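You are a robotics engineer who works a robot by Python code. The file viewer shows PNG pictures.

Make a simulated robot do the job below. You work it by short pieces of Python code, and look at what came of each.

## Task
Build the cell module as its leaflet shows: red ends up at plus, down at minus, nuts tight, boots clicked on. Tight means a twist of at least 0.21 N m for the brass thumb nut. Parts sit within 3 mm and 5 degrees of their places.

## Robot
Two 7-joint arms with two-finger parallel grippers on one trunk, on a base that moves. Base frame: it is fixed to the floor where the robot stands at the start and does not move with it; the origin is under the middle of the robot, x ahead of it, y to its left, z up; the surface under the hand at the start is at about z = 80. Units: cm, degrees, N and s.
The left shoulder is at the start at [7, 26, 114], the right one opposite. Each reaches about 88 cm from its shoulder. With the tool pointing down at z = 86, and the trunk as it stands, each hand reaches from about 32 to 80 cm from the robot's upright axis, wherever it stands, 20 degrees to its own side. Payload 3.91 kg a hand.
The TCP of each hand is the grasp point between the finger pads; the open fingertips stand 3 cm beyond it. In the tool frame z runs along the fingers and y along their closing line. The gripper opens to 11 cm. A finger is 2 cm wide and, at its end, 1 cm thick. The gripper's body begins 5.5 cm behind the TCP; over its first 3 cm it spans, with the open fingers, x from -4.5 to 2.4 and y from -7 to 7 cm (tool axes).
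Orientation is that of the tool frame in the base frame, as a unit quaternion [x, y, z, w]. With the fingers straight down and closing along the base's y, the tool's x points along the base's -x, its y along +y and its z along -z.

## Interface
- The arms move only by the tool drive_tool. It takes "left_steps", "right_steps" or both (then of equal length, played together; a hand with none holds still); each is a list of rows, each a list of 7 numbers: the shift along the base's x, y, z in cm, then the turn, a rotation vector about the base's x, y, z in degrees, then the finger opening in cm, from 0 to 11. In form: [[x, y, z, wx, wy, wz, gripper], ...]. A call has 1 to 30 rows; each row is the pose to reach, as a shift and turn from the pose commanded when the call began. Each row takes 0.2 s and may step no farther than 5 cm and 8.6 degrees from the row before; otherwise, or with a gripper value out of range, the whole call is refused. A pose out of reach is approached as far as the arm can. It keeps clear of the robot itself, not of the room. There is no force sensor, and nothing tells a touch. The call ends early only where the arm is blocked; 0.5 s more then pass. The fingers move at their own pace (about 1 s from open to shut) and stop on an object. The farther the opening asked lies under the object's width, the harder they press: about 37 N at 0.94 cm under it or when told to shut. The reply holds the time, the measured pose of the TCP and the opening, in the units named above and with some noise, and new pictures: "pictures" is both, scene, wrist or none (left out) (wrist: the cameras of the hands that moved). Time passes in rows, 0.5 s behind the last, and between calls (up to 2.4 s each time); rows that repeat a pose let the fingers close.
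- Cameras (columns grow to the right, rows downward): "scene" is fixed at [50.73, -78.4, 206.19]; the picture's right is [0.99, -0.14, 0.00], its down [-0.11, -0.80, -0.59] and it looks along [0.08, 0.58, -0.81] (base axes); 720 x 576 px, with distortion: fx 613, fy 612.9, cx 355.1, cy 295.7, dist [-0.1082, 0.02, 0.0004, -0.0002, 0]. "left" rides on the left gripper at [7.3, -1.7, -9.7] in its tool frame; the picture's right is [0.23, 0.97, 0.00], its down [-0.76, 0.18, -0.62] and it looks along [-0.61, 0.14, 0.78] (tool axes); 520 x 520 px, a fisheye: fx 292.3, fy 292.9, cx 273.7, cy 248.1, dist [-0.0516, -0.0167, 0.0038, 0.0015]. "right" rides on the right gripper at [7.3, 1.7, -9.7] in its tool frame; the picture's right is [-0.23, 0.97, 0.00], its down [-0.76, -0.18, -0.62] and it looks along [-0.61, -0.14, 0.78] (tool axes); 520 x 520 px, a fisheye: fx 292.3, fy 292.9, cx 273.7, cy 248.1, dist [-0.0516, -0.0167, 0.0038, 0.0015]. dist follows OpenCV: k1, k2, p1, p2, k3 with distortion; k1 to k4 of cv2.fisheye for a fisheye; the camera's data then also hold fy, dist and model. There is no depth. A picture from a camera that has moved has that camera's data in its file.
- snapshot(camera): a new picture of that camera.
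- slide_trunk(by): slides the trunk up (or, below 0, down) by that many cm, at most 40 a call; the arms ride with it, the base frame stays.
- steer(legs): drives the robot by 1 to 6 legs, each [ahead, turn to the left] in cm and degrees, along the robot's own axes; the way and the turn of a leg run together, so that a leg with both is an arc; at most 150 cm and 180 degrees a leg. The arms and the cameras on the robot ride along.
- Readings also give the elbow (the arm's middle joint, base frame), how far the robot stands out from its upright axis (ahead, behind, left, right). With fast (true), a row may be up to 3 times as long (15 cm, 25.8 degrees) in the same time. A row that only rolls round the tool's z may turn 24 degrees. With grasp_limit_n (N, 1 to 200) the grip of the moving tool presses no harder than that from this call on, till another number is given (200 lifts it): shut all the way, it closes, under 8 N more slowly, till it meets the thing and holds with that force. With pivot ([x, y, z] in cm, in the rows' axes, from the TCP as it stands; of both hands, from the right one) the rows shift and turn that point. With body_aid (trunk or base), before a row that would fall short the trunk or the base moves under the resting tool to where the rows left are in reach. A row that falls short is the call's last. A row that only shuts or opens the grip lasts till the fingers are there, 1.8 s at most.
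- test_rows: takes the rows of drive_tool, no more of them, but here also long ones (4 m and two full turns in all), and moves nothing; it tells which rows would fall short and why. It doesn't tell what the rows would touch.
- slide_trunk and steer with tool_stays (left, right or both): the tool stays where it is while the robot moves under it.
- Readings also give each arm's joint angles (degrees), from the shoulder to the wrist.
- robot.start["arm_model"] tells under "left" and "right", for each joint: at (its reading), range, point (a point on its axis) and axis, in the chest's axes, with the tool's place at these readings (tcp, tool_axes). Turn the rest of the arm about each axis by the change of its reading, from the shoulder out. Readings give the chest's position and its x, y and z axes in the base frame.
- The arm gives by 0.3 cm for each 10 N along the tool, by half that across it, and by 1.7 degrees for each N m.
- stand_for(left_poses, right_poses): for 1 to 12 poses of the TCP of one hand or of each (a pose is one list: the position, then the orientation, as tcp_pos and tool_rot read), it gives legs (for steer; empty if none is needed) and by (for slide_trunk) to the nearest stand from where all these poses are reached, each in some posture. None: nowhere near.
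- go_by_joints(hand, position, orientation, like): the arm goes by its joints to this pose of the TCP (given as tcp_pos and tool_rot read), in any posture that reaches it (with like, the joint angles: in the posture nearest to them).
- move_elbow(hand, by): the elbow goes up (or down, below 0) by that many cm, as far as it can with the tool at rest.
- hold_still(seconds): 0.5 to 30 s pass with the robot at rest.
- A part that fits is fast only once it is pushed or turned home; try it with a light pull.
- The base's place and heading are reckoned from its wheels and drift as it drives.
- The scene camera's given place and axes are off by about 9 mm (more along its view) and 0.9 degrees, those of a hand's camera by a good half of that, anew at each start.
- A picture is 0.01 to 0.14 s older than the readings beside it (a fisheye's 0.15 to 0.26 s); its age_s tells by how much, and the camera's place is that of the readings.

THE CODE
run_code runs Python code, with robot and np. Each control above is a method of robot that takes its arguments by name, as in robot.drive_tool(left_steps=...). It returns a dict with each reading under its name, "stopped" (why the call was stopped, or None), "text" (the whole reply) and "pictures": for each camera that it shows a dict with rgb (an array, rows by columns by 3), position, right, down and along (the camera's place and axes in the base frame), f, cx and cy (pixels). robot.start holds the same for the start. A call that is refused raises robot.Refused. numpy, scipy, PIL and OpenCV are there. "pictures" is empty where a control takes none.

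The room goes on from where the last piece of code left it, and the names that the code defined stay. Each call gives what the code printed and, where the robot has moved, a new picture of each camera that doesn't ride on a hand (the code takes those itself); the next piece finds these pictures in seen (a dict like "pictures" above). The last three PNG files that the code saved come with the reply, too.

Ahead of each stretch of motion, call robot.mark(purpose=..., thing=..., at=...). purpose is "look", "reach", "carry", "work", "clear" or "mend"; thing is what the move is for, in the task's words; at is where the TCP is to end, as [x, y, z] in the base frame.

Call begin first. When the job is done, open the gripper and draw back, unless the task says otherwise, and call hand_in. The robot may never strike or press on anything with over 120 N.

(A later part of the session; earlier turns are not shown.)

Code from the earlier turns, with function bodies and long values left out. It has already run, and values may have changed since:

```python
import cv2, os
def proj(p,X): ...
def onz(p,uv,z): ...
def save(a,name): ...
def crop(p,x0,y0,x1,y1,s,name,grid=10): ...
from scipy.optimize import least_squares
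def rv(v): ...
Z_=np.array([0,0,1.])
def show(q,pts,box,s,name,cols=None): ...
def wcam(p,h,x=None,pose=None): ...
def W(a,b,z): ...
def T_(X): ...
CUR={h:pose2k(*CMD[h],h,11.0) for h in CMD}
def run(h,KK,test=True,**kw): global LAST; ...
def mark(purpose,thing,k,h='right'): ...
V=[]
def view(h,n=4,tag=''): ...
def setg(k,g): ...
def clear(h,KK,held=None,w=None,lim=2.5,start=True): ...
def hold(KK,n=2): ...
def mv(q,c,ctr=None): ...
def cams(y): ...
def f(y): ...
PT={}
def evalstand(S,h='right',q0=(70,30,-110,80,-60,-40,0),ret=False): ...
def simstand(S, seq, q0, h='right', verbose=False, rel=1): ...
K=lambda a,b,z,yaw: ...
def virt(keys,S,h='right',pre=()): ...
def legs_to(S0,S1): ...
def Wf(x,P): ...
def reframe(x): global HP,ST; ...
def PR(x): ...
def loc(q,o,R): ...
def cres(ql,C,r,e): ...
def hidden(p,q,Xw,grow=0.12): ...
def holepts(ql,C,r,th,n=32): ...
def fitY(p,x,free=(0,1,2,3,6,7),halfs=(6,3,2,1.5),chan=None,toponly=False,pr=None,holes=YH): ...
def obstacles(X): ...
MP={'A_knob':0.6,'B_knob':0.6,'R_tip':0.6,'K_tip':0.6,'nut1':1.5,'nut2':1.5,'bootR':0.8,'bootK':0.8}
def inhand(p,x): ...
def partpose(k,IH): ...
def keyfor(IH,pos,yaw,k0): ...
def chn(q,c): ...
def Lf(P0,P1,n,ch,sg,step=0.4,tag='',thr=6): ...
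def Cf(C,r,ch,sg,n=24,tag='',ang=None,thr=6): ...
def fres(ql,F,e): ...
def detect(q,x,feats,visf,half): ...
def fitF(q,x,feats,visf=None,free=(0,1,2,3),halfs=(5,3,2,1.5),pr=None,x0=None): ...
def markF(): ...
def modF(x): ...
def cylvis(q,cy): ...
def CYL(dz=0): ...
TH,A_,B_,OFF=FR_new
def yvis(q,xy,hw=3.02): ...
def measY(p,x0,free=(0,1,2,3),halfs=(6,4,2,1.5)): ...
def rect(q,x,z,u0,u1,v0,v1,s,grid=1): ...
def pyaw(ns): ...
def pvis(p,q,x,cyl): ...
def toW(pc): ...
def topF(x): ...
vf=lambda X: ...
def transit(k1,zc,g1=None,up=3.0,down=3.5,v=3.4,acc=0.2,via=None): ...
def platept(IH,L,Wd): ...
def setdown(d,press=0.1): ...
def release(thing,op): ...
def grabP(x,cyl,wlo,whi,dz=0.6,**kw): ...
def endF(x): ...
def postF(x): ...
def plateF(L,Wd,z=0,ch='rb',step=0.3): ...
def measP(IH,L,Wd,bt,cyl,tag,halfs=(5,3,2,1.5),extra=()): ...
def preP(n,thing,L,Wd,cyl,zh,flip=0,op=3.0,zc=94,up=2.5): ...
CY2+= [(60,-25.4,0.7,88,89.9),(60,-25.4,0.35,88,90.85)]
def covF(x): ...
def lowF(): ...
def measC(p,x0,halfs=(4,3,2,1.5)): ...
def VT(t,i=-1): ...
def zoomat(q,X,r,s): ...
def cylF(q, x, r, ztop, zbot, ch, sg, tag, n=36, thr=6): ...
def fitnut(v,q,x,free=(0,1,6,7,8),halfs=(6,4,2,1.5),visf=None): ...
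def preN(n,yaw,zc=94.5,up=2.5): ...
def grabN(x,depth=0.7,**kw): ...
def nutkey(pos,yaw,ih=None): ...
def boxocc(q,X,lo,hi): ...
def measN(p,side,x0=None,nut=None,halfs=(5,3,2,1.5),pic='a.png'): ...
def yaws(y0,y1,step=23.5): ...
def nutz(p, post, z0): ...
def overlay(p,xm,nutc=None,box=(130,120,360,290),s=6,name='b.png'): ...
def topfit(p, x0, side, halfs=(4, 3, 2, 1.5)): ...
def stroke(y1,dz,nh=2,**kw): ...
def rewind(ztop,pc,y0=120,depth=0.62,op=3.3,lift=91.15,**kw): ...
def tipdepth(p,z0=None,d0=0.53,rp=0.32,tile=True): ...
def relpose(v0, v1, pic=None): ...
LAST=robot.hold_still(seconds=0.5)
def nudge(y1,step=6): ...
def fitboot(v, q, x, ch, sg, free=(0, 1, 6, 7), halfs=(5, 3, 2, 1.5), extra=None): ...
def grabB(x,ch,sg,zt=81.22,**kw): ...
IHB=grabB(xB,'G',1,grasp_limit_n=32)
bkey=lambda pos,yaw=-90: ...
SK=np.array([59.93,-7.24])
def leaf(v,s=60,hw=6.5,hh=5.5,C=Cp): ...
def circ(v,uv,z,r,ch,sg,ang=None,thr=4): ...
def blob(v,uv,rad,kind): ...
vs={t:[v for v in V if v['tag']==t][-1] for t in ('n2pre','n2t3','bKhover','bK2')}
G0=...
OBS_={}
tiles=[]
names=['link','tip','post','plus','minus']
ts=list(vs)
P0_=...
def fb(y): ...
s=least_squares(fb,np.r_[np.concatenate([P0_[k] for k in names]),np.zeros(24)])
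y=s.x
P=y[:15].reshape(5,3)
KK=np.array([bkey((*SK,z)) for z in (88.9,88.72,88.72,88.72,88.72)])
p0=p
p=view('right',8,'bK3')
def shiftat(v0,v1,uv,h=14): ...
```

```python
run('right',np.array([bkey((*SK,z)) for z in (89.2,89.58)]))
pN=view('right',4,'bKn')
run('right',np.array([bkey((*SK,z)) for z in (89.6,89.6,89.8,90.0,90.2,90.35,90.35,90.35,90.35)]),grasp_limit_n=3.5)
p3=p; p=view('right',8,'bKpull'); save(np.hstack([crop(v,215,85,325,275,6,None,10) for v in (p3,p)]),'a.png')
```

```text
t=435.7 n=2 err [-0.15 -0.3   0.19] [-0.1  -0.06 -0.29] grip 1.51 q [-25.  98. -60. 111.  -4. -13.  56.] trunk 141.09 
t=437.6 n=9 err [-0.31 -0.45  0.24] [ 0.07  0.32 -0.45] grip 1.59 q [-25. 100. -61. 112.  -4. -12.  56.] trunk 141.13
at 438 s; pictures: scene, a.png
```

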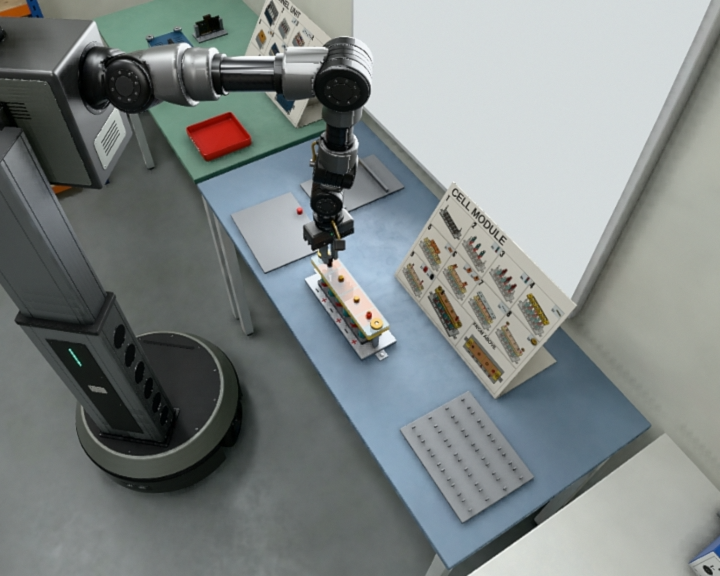

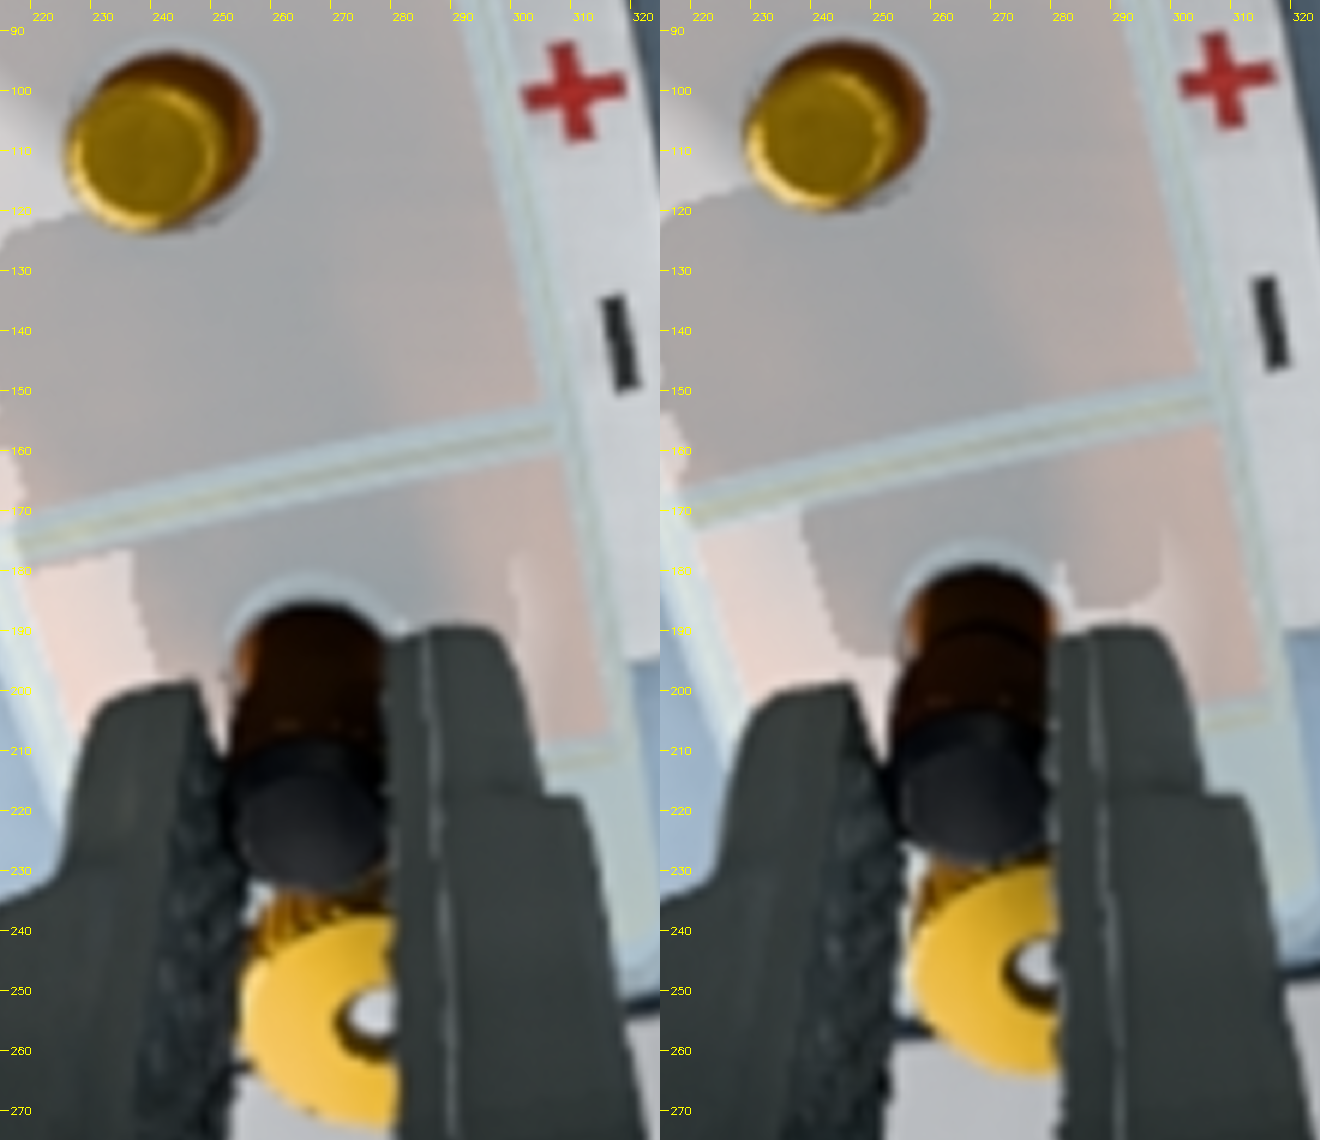

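```python
p=view('right',24,'bKpull2')
def gam(v,box,s,g=0.45,top=120):
    b=crop(v,*box,s,None,0).astype(float); 
    j,i=np.meshgrid(np.arange(int((box[2]-box[0])*s))/s+box[0],np.arange(int((box[3]-box[1])*s))/s+box[1]); b=cv2.remap(v['rgb'].astype(np.float32),j.astype(np.float32),i.astype(np.float32),cv2.INTER_CUBIC)
    b=np.clip(255*(np.clip(b,0,None)/top)**g,0,255).astype(np.uint8).copy()
    for y in range(int(np.ceil(box[1]/5))*5,int(box[3]),5): Y=int((y-box[1])*s); cv2.line(b,(0,Y),(8,Y),(255,0,255),1); cv2.putText(b,str(y),(10,Y+4),0,0.35,(255,0,255),1)
    return b
box=(245,160,290,245); save(np.hstack([gam(v,box,9) for v in (vs['bKhover'],vs['bK2'],p3,pN,p)]),'a.png')
for n,uv,h in (('link',(242,109),18),('plus',(310,100),10),('minus',(318,142),11)): print(n,shiftat(p3,p,uv,h))
```

```text
link [ 2.18 -2.54]
plus [-1.35 -2.02]
minus [-1.54 -3.37]
at 438 s; pictures: none, as the robot has not moved
```

View a.png

```text
The path a.png is not an absolute path, it should start with `/`. Maybe you meant /a.png?
```

```python
save(np.hstack([gam(v,box,8) for v in (vs['bKhover'],vs['bK2'],p3,pN,p)]),'c.png')
```

```text
at 438 s; pictures: c.png
```

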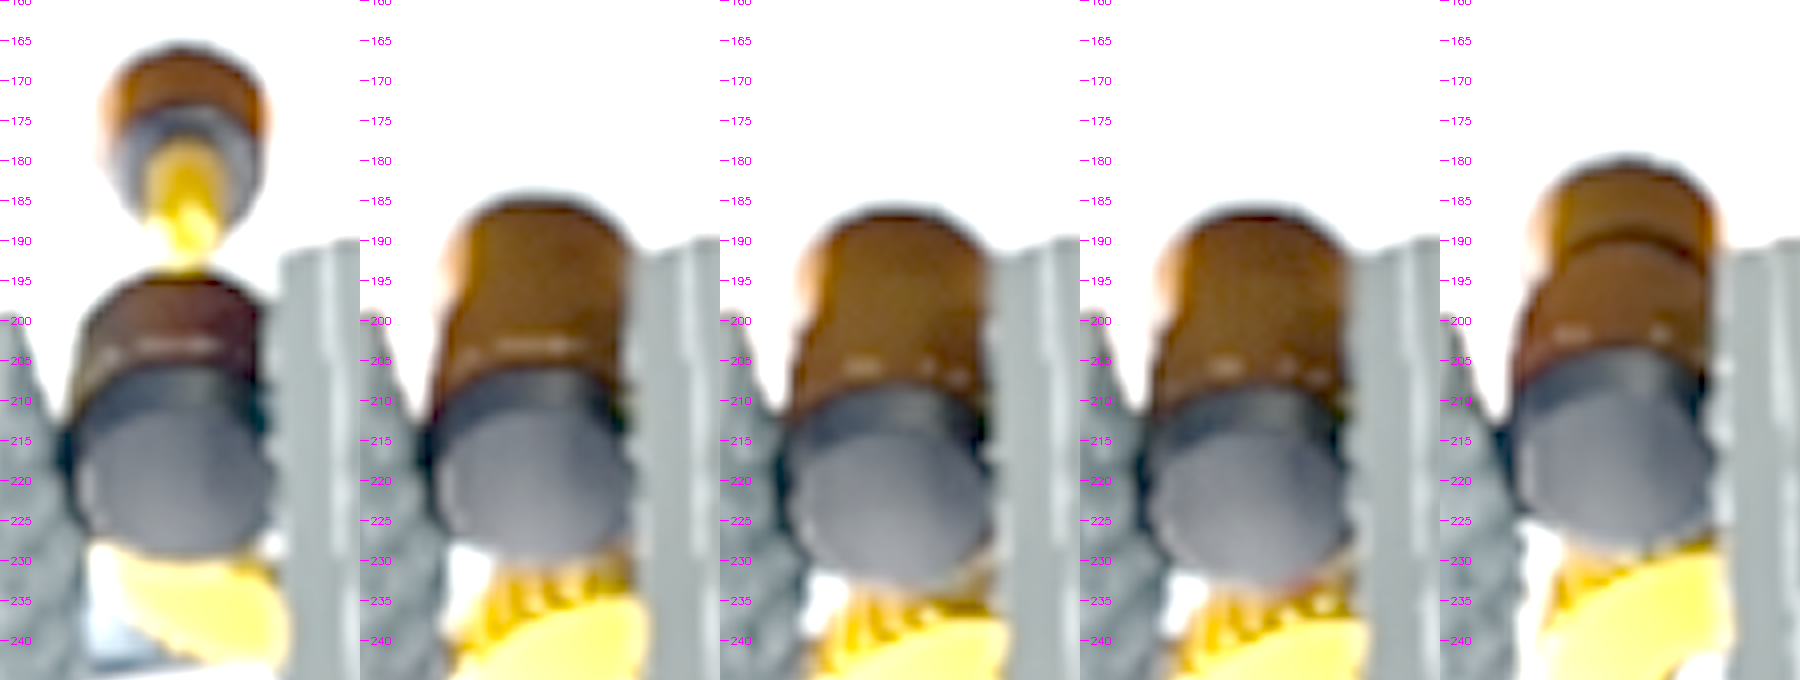

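```python
k0=CUR['right'].copy(); mark('mend','black boot',k0+[0,0,1.6,0,0,0,0,0])
KK=np.array([k0+[0,0,dz,0,0,0,0,0] for dz in (0,0,0.4,1.0,1.5,1.7,1.7,1.7,1.7)]); run('right',KK,grasp_limit_n=200)
p=view('right',12,'bKclear'); q=wcam(p,'right',pose=p['cmd'])
x2,E,st,sd=fitboot(p,q,[*SK,91.8,0,0,0,0.78,1.34],'G',1,free=(0,1),halfs=(3,2,1.5)); print(x2.round(2),st,inhand(p,x2)[0].round(2))
save(np.hstack([gam(v,box,8,0.6,220) for v in (vs['bKhover'],V[-2],p)]),'b.png')
```

```text
t=439.5 n=9 err [-0.1  -0.35  0.07] [-0.13 -0.22 -0.29] grip 1.49 q [-25. 103. -62. 114.  -2. -13.  57.] trunk 141.12 
[59.96 -7.2  91.8   0.    0.    0.    0.78  1.34] {'top': (5, 0.13, 0.2), 'bot': (10, -0.02, 0.11)} [ 0.02 -0.03  3.72]
at 440 s; pictures: scene, b.png
```

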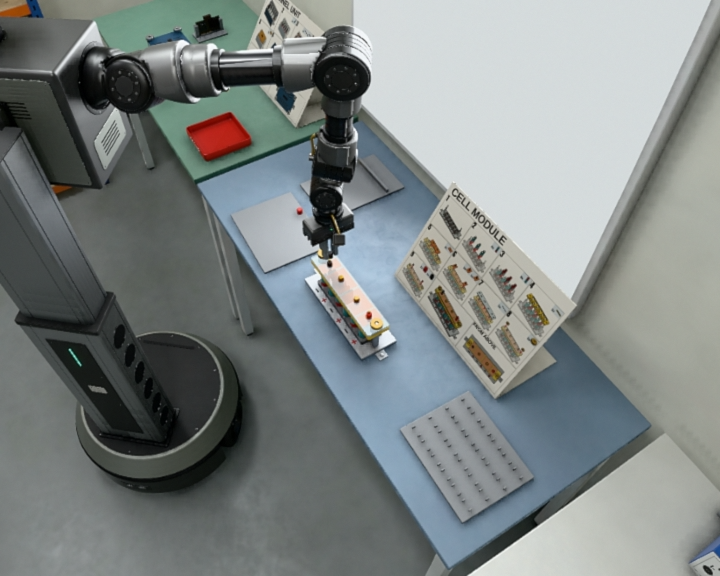

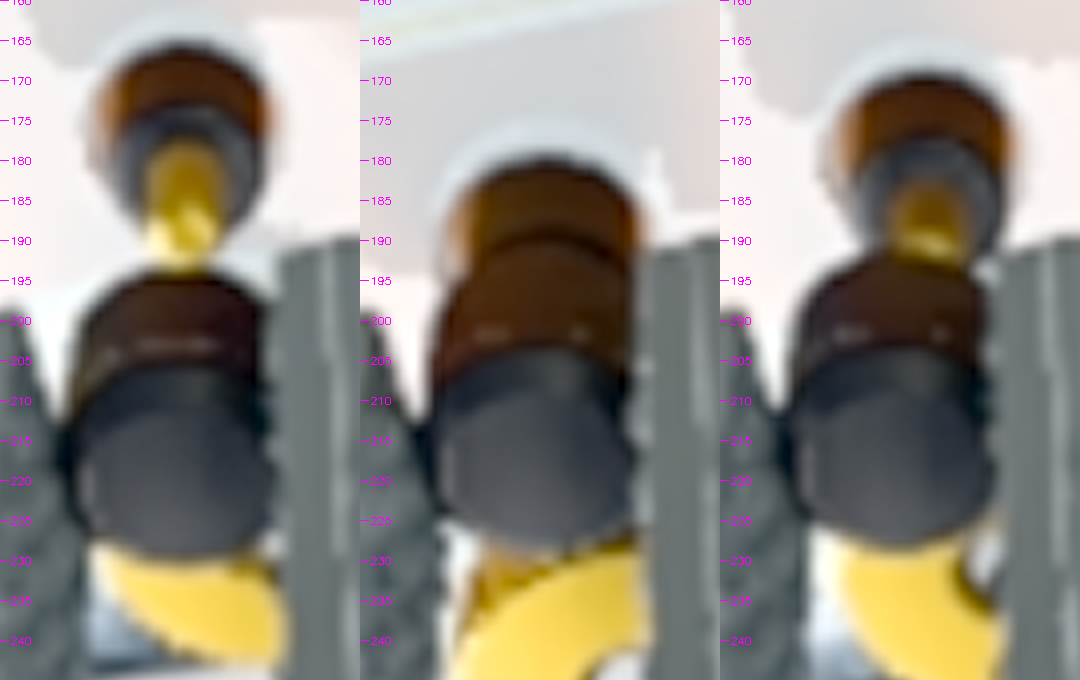

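```python
PK=dict(zip(names,P))
def tiph(v,PK=PK,use=('link','plus','minus'),quiet=False):
    t0,R0=v['cmd']; e=v['read'][0]-t0-(-0.17*A_-0.3*B_+0.15*Z_); q=wcam(v,'right',pose=(t0+e,R0)); o={}
    for k in use:
        u=proj(q,W(*PK[k]))
        if k.startswith('link'):
            x,E,st,sd=fitF(q,np.r_[PK[k],0,0,0],[Cf([0,0,0],0.48,'G',1,24,'c',thr=4)],None,free=(0,1),halfs=(4,2.5,2,1.5)); o[k]=proj(q,W(*x[:3]))
        else: o[k]=blob(v,u,11,k)
    def f(d):
        qq=wcam(v,'right',pose=(t0+d[:3],rv(d[3:])@R0)); return np.r_[np.concatenate([(proj(qq,W(*PK[k]))-o[k])/0.15 for k in use]),(d[:3]-e)/0.1,d[3:]/0.2]
    s=least_squares(f,np.r_[e,0,0,0]); d=s.x; h=(rv(d[3:])@R0).T@(W(*PK['tip'])-t0-d[:3])
    if not quiet: print(v['tag'],'cmd z',v['k'][2].round(2),'hand off',np.round([d[:3]@A_,d[:3]@B_,d[2]],2),d[3:].round(2),'tip in hand',h.round(2),'res',np.abs(s.fun).max().round(1))
    return h
for t in ('bKhover','bK1','bK2','bK3','bKn','bKpull2','bKclear'): tiph([v for v in V if v['tag']==t][-1])
```

```text
bKhover cmd z 93.07 hand off [-0.08 -0.01  0.1 ] [ 0.11  0.02 -0.26] tip in hand [ 0.04 -0.02  5.47] res 1.3
bK1 cmd z 90.07 hand off [-0.09 -0.08  0.37] [-0.01  0.05  0.12] tip in hand [-0.   -0.04  2.74] res 0.9
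bK2 cmd z 89.57 hand off [-0.08 -0.06  0.83] [-0.05 -0.03  0.13] tip in hand [ 0.01 -0.03  2.7 ] res 0.8
bK3 cmd z 89.19 hand off [-0.08 -0.02  0.92] [ 0.02 -0.02  0.2 ] tip in hand [ 0.05 -0.03  2.4 ] res 1.2
bKn cmd z 90.05 hand off [-0.07 -0.03  0.05] [0.08 0.2  0.13] tip in hand [ 0.05 -0.03  2.4 ] res 1.0
bKpull2 cmd z 90.82 hand off [-0.06 -0.07  0.2 ] [0.18 0.19 0.2 ] tip in hand [ 0.02 -0.01  3.31] res 1.3
bKclear cmd z 92.52 hand off [ 0.08 -0.07 -0.03] [ 0.01 -0.02 -0.01] tip in hand [0.01 0.14 4.79] res 0.6
at 440 s; pictures: none, as the robot has not moved
```

```python
k0=CUR['right'].copy(); k1=k0.copy(); k1[0]-=0.13; k1[2]=91.65
run('right',np.array([np.r_[k1[:2],z,k1[3:]] for z in (92.2,91.8,91.65,91.65,91.65)])); p=view('right',8,'bKa'); h=tiph(p)
```

```text
t=440.6 n=5 err [-0.12 -0.31  0.21] [-0.13 -0.22 -0.29] grip 1.49 q [-25. 101. -62. 113.  -3. -13.  56.] trunk 141.12 
bKa cmd z 91.65 hand off [ 0.04 -0.03  0.08] [0.08 0.   0.1 ] tip in hand [ 0.05 -0.03  4.02] res 0.8
at 441 s; pictures: scene
```

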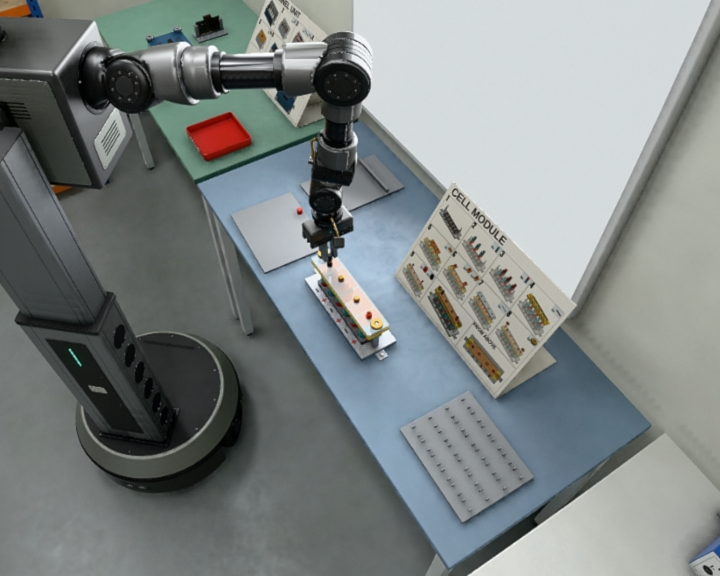

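```python
mark('work','black boot',np.r_[k1[:2],90.0,k1[3:]])
def press(zs,tag,PK=PK,use=('link','plus','minus')):
    out=[]
    for z in zs:
        k=CUR['right'].copy(); z0=k[2]; n=max(1,int(np.ceil(abs(z-z0)/0.4)))
        run('right',hold(np.array([np.r_[k[:2],zz,k[3:]] for zz in np.linspace(z0,z,n+1)[1:]]),2)); v=view('right',6,tag); out.append((z,tiph(v,PK,use),v))
    return out
PRS=press((90.95,90.72,90.5,90.28,90.05),'bKp')
save(np.hstack([gam(v,box,7) for z,h,v in PRS]),'a.png')
for z,h,v in PRS: print(z,h.round(2),shiftat(PRS[0][2],v,(266,214),7))
```

```text
t=441.5 n=4 err [-0.15 -0.43  0.27] [-0.13 -0.22 -0.29] grip 1.49 q [-25. 100. -61. 112.  -4. -14.  56.] trunk 141.12 
bKp cmd z 90.95 hand off [ 0.02 -0.08  0.11] [ 0.01 -0.04  0.08] tip in hand [-0.   -0.06  3.36] res 0.5
t=442.2 n=3 err [-0.05 -0.19  0.23] [-0.13 -0.22 -0.29] grip 1.49 q [-25. 100. -61. 112.  -4. -14.  56.] trunk 141.12 
bKp cmd z 90.72 hand off [ 0.07 -0.05  0.08] [0.03 0.03 0.1 ] tip in hand [ 0.02 -0.01  3.1 ] res 1.7
t=442.9 n=3 err [-0.08 -0.41  0.14] [-0.13 -0.22 -0.29] grip 1.49 q [-25.  99. -61. 112.  -4. -14.  56.] trunk 141.12 
bKp cmd z 90.5 hand off [ 0.03 -0.02  0.04] [0.07 0.04 0.17] tip in hand [ 0.06 -0.04  2.84] res 1.1
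t=443.6 n=3 err [-0.08 -0.41  0.36] [-0.13 -0.22 -0.29] grip 1.49 q [-25.  99. -60. 112.  -4. -14.  56.] trunk 141.1 
bKp cmd z 90.28 hand off [ 0.04 -0.01  0.24] [ 0.05 -0.01  0.13] tip in hand [ 0.06 -0.04  2.81] res 0.9
t=444.3 n=3 err [-0.09 -0.4   0.59] [-0.19 -0.12 -0.29] grip 1.49 q [-25.  99. -60. 111.  -4. -14.  56.] trunk 141.19 
bKp cmd z 90.05 hand off [ 0.05 -0.    0.44] [-0.04 -0.02  0.11] tip in hand [ 0.07 -0.03  2.78] res 0.7
90.95 [-0.   -0.06  3.36] [0. 0.]
90.72 [ 0.02 -0.01  3.1 ] [-0.08  0.09]
90.5 [ 0.06 -0.04  2.84] [-0.06  0.07]
90.28 [ 0.06 -0.04  2.81] [-0.03 -0.09]
90.05 [ 0.07 -0.03  2.78] [-0.13  0.06]
at 444 s; pictures: scene, a.png
```

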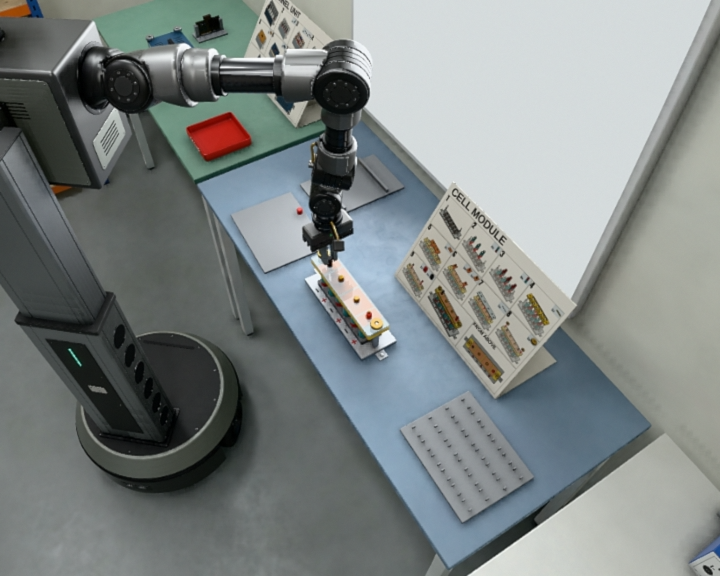

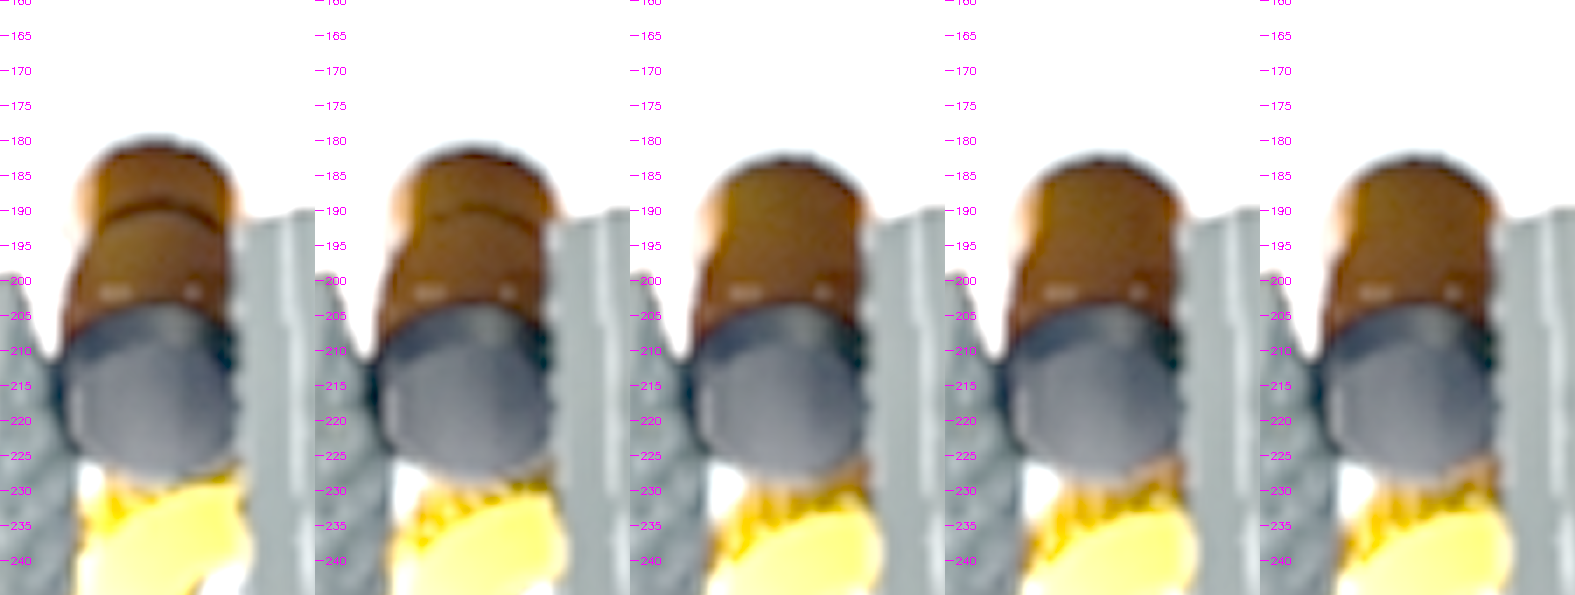

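```python
PR2=press((89.58,),'bKq'); PR2+=press((90.42,90.66),'bKr')
ref=PRS[-1][2]
for z,h,v in [PRS[2],PRS[3]]+PR2: print(z,h.round(2),'boot',shiftat(ref,v,(266,214),7),'nut',shiftat(ref,v,(268,252),10),'hole',shiftat(ref,v,(266,182),7),'link',shiftat(ref,v,(242,108),18))
save(np.hstack([gam(v,box,7) for z,h,v in [PRS[-1]]+PR2]),'a.png')
```

```text
t=445.2 n=4 err [-0.11 -0.39  1.05] [-0.34 -0.75 -0.29] grip 1.49 q [-25.  99. -60. 111.  -4. -14.  56.] trunk 141.2 
bKq cmd z 89.58 hand off [0.05 0.01 0.85] [-0.03 -0.24  0.16] tip in hand [ 0.08 -0.02  2.73] res 1.2
t=446.3 n=5 err [-0.08 -0.41  0.21] [-0.13 -0.22 -0.36] grip 1.49 q [-25.  99. -61. 112.  -4. -13.  56.] trunk 141.13 
bKr cmd z 90.42 hand off [ 0.04 -0.02  0.13] [0.16 0.08 0.11] tip in hand [ 0.06 -0.04  2.85] res 1.0
t=447.0 n=3 err [-0.08 -0.42 -0.02] [-0.1  -0.06 -0.36] grip 1.49 q [-25.  99. -61. 112.  -4. -13.  56.] trunk 141.16 
bKr cmd z 90.66 hand off [ 0.03 -0.03 -0.06] [0.15 0.11 0.12] tip in hand [ 0.05 -0.05  2.9 ] res 1.1
90.5 [ 0.06 -0.04  2.84] boot [0.06 0.01] nut [ 0.   -0.17] hole [-0.02 -0.02] link [-0.1   0.02]
90.28 [ 0.06 -0.04  2.81] boot [ 0.13 -0.14] nut [0.01 0.04] hole [-0.    0.01] link [-0.09  0.  ]
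89.58 [ 0.08 -0.02  2.73] boot [-0.06 -0.24] nut [-0.06  0.09] hole [0.11 0.03] link [ 0.23 -0.12]
90.42 [ 0.06 -0.04  2.85] boot [-0.02 -0.13] nut [-0.08 -0.22] hole [-0.14 -0.02] link [-0.02 -0.07]
90.66 [ 0.05 -0.05  2.9 ] boot [ 0.08 -0.13] nut [-0.01 -0.19] hole [-0.15 -0.02] link [-0.14 -0.05]
at 447 s; pictures: scene, a.png
```

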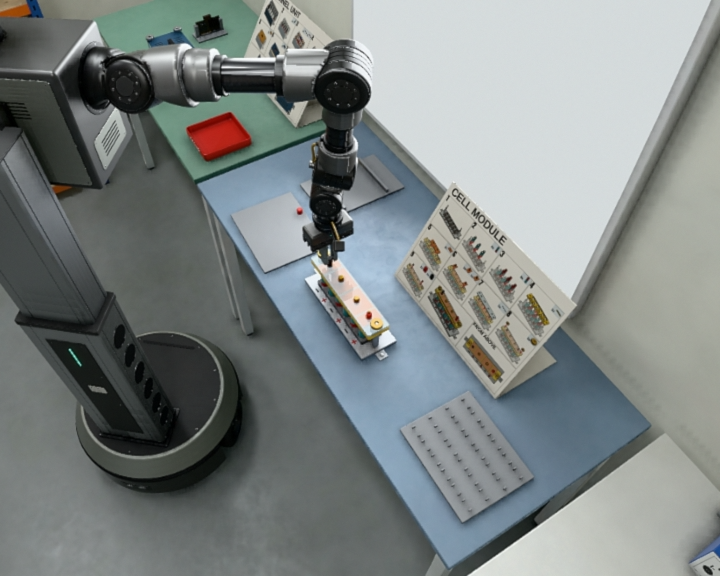

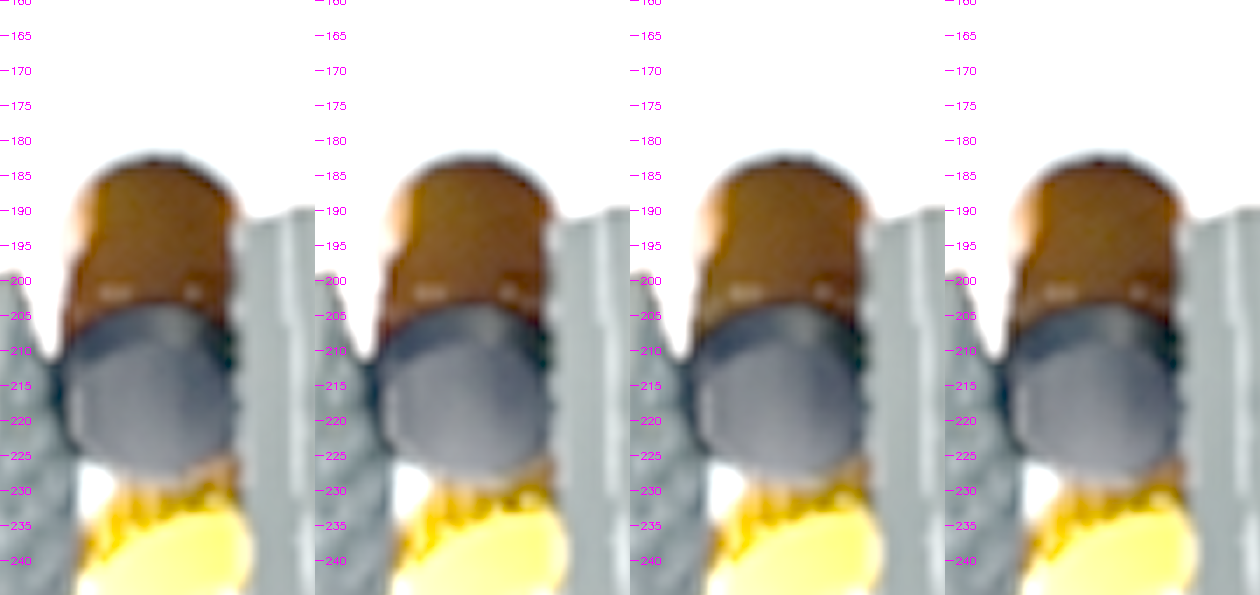

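```python
PR3=press((90.75,),'bKs')
for z,h,v in PR3: print(z,h.round(2),'boot',shiftat(ref,v,(266,214),7),'nut',shiftat(ref,v,(268,252),10),'hole',shiftat(ref,v,(266,182),7),'link',shiftat(ref,v,(242,108),18))
save(np.hstack([gam(v,box,7) for z,h,v in [PRS[1],PRS[-1]]+PR3]),'b.png')
```

```text
t=447.7 n=3 err [-0.08 -0.42 -0.11] [ 0.    0.   -0.29] grip 1.49 q [-25.  99. -61. 112.  -4. -13.  56.] trunk 141.17 
bKs cmd z 90.75 hand off [ 0.03 -0.03 -0.16] [0.1  0.13 0.14] tip in hand [ 0.05 -0.05  2.89] res 1.1
90.75 [ 0.05 -0.05  2.89] boot [ 0.14 -0.17] nut [-0.03 -0.22] hole [-0.14 -0.01] link [-0.14 -0.01]
at 448 s; pictures: scene, b.png
```

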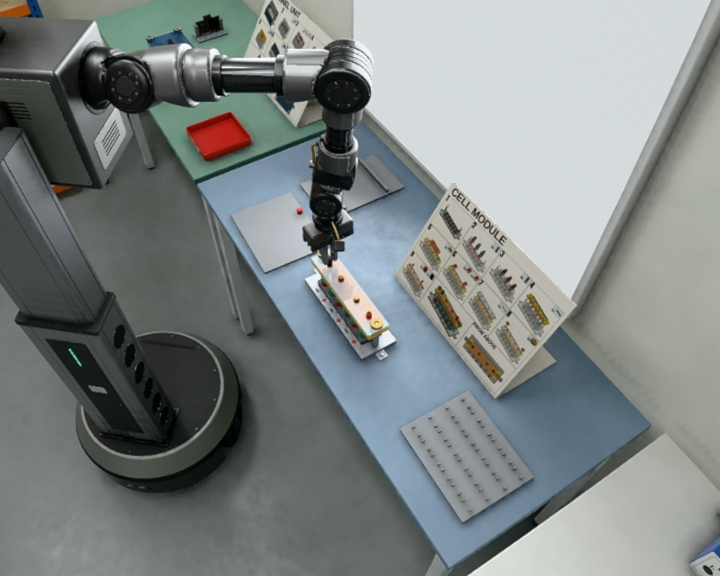

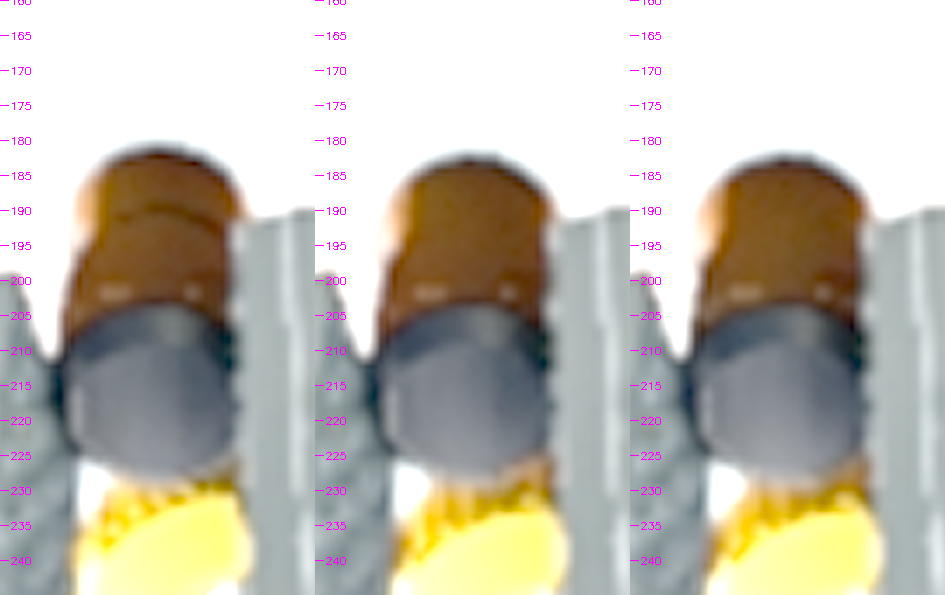

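```python
k0=setg(CUR['right'],2.9); mark('clear','black boot',k0+[0,0,3,0,0,0,0,0]); run('right',k0[None],test=False)
p=view('right',8,'bKfree'); h=tiph(p); print('nut',shiftat(ref,p,(268,252),10),'hole',shiftat(ref,p,(266,182),7))
save(np.hstack([gam(v,(235,160,300,245),8) for v in (PR3[0][2],p)]),'a.png')
```

```text
t=448.5 n=1 err [-0.09 -0.3   0.13] [-0.1  -0.06 -0.29] grip 2.9 q [-25. 100. -61. 112.  -4. -13.  56.] trunk 141.18 
bKfree cmd z 90.75 hand off [ 0.08 -0.03  0.06] [0.16 0.12 0.12] tip in hand [ 0.06 -0.    3.11] res 1.1
nut [ 0.66 -2.71] hole [ 0.44 -1.84]
at 449 s; pictures: scene, a.png
```

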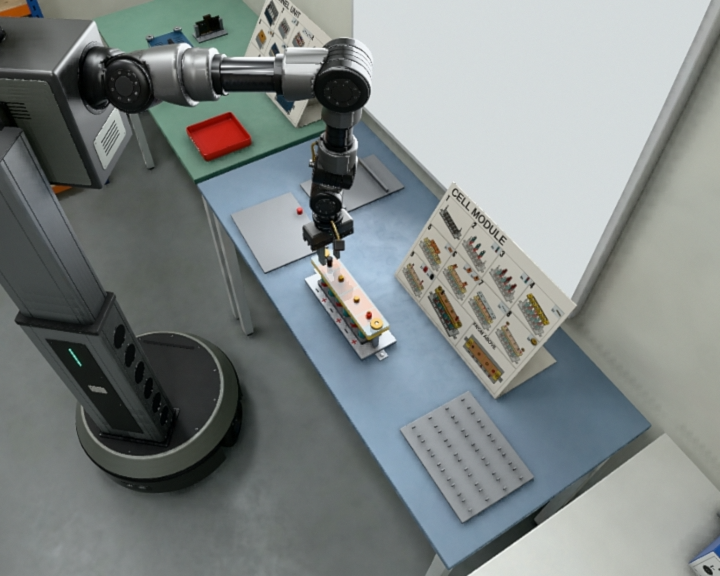

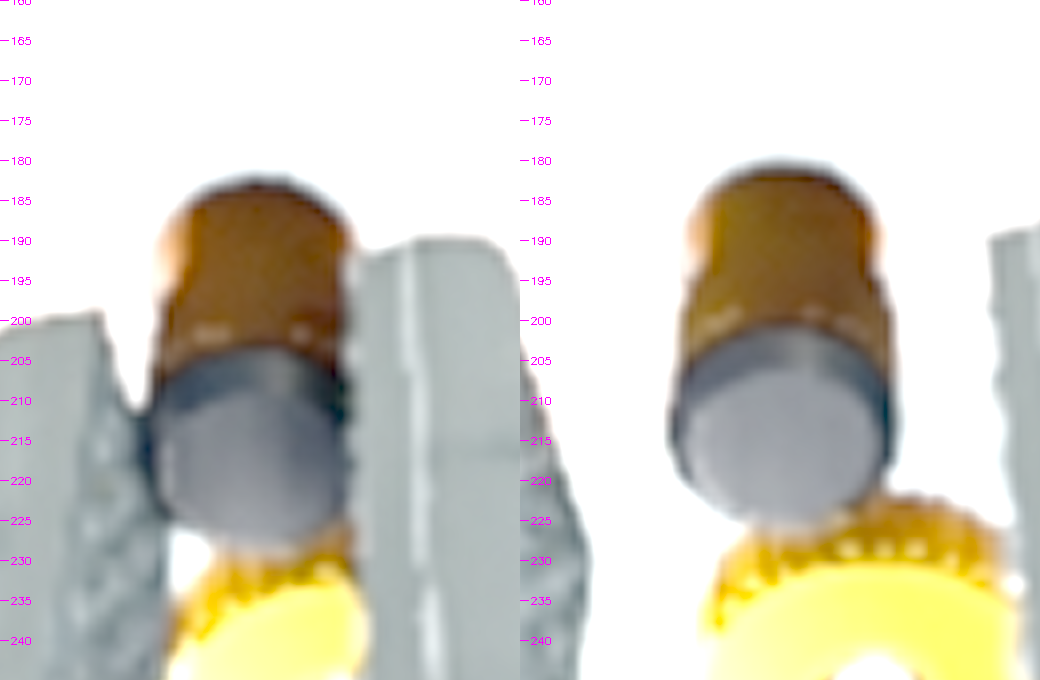

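```python
CY2.append((60,-7.4,0.85,89,91.5))
kg=np.array([PT['bootR'][0]-0.07,PT['bootR'][1]-0.05,83.2,-90,0,-180,2.9,0]); KK=transit(kg,93.3,g1=2.9,up=1.5,down=2.5)
cl=clear('right',KK[2:],w=2.9,lim=2.5,start=False); print(KK[:,:3].round(1),cl)
assert all(v[0]>1.0 for k,v in cl.items() if v[1]<len(KK)-9)
mark('reach','red boot',np.r_[kg[:2],81.2,kg[3:]]); run('right',KK)
p=view('right',8,'bRpre'); q=wcam(p,'right',pose=p['cmd'])
xB,E,st,sd=fitboot(p,q,[*kg[:2],80.72,0,0,0,0.78,1.34],'G',1,free=(0,1),halfs=(8,5,3,2,1.5)); print(xB.round(2),st,sd.round(3)); show(q,E,(220,150,320,235),11,'a.png')
```

```text
[[59.8 -7.2 91.6]
 [60.  -6.4 92.9]
 [60.5 -3.9 93.3]
 [61.2 -0.7 93.3]
 [61.8  2.6 93.3]
 [62.5  5.8 93.3]
 [63.2  9.  93.3]
 [63.9 12.3 93.3]
 [64.5 15.5 93.2]
 [65.1 18.1 91.3]
 [65.3 19.  88.5]
 [65.3 19.2 86.2]
 [65.3 19.2 84.5]
 [65.3 19.2 83.5]
 [65.3 19.2 83.2]
 [65.3 19.2 83.2]
 [65.3 19.2 83.2]] {('finger', 'parts'): (1.35, 12.0), ('finger', 'mat'): (2.25, 12.0)}
t=452.0 n=17 err [-0.21 -0.22  0.19] [ 0.    0.   -0.29] grip 2.9 q [ 18.  60. -46.  93. -66. -30.  64.] trunk 141.18 
[65.35 19.16 80.72  0.    0.    0.    0.78  1.34] {'top': (17, -0.21, 0.21), 'bot': (15, -0.17, 0.17)} [0.008 0.009]
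at 452 s; pictures: scene, a.png
```

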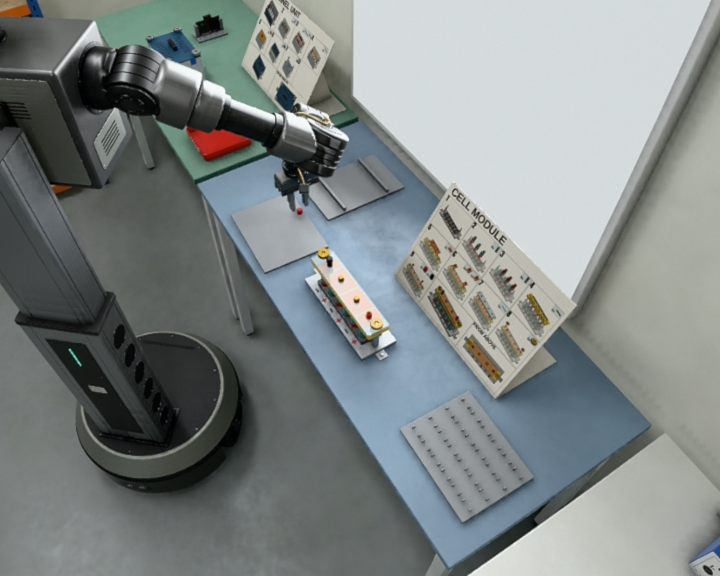

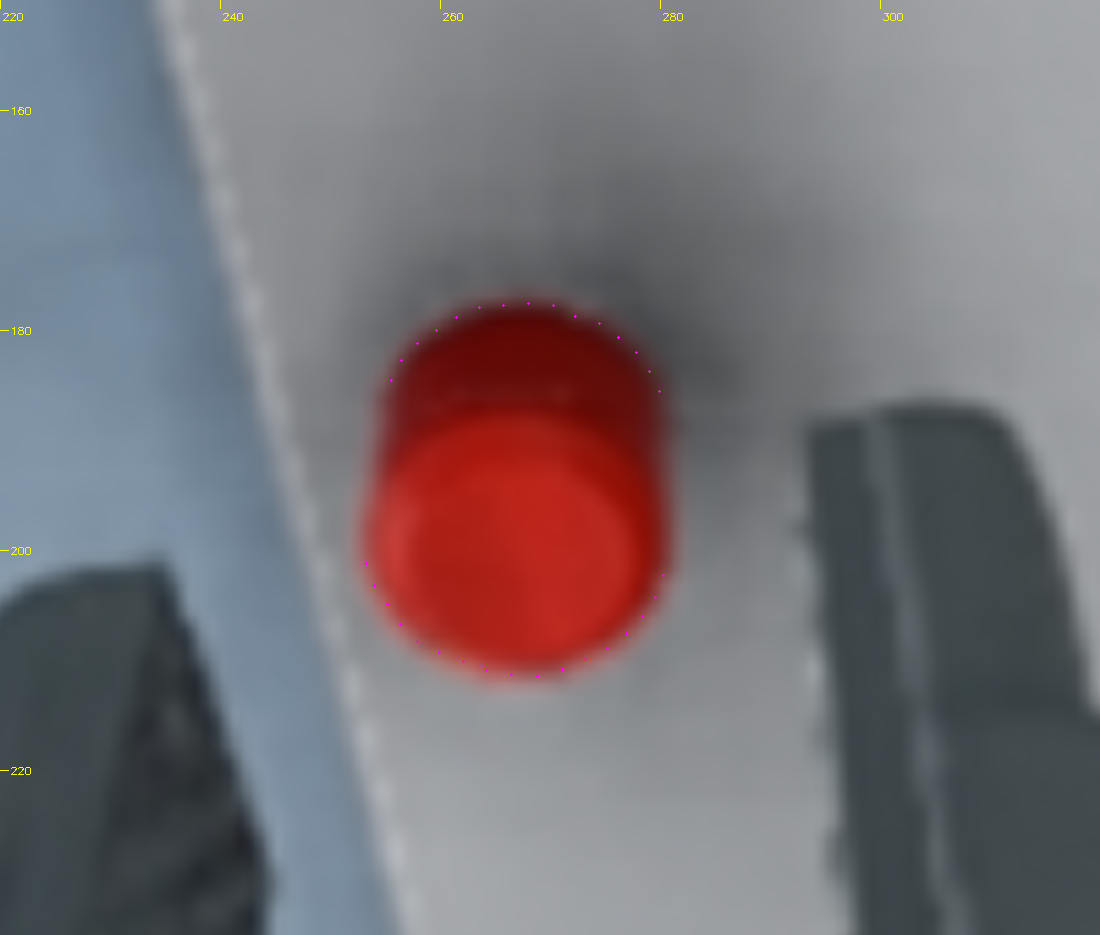

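```python
IHB=grabB(xB,'G',1,zt=81.2); del MP['bootR']
assert abs(LAST['right_grip_width']-1.5)<0.1 and np.abs(IHB[0][:2]).max()<0.2
SR=np.array([59.85,-25.35]); kh=bkey((*SR,92.6)); KK=transit(kh,94.8,up=3,down=1.0)
cl=clear('right',KK[3:],w=1.5,lim=2.5,start=False); print(KK[::2,:3].round(1),cl); assert all(v[0]>1.5 for v in cl.values())
mark('carry','red boot',bkey((*SR,89.8))); run('right',KK)
p=view('right',12,'bRhover'); q=wcam(p,'right',pose=p['cmd'])
crop(p,170,40,370,280,5,'a.png',10); crop(p,225,120,315,245,9,'c.png',5);
```

```text
t=453.8 n=6 err [-0.04 -0.32  0.12] [-0.16  0.04 -0.29] grip 1.49 q [ 17.  58. -47.  89. -63. -30.  60.] trunk 141.18 
[65.29 19.16 80.72  0.    0.    0.    0.78  1.34] {'top': (6, -0.11, 0.11), 'bot': (9, -0.07, 0.11)} [0.02 0.01] [0.01 0.06 3.48]
[[ 65.4  19.2  82.1]
 [ 65.3  19.1  86.4]
 [ 65.2  17.5  92.8]
 [ 64.4  11.6  94.8]
 [ 63.6   5.   94.8]
 [ 62.8  -1.6  94.8]
 [ 62.   -8.3  94.8]
 [ 61.2 -14.9  94.8]
 [ 60.4 -21.2  94.8]
 [ 59.9 -25.2  94.3]
 [ 59.9 -25.3  93.1]
 [ 59.9 -25.3  93.1]] {('finger', 'knobs'): (2.25, 17.0)}
t=458.5 n=23 err [-0.08 -0.15 -0.01] [-0.16  0.04 -0.29] grip 1.49 q [  -6.   98. -107.   89.   23.    8.   52.] trunk 141.23
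at 459 s; pictures: scene, b.png, a.png, c.png
```

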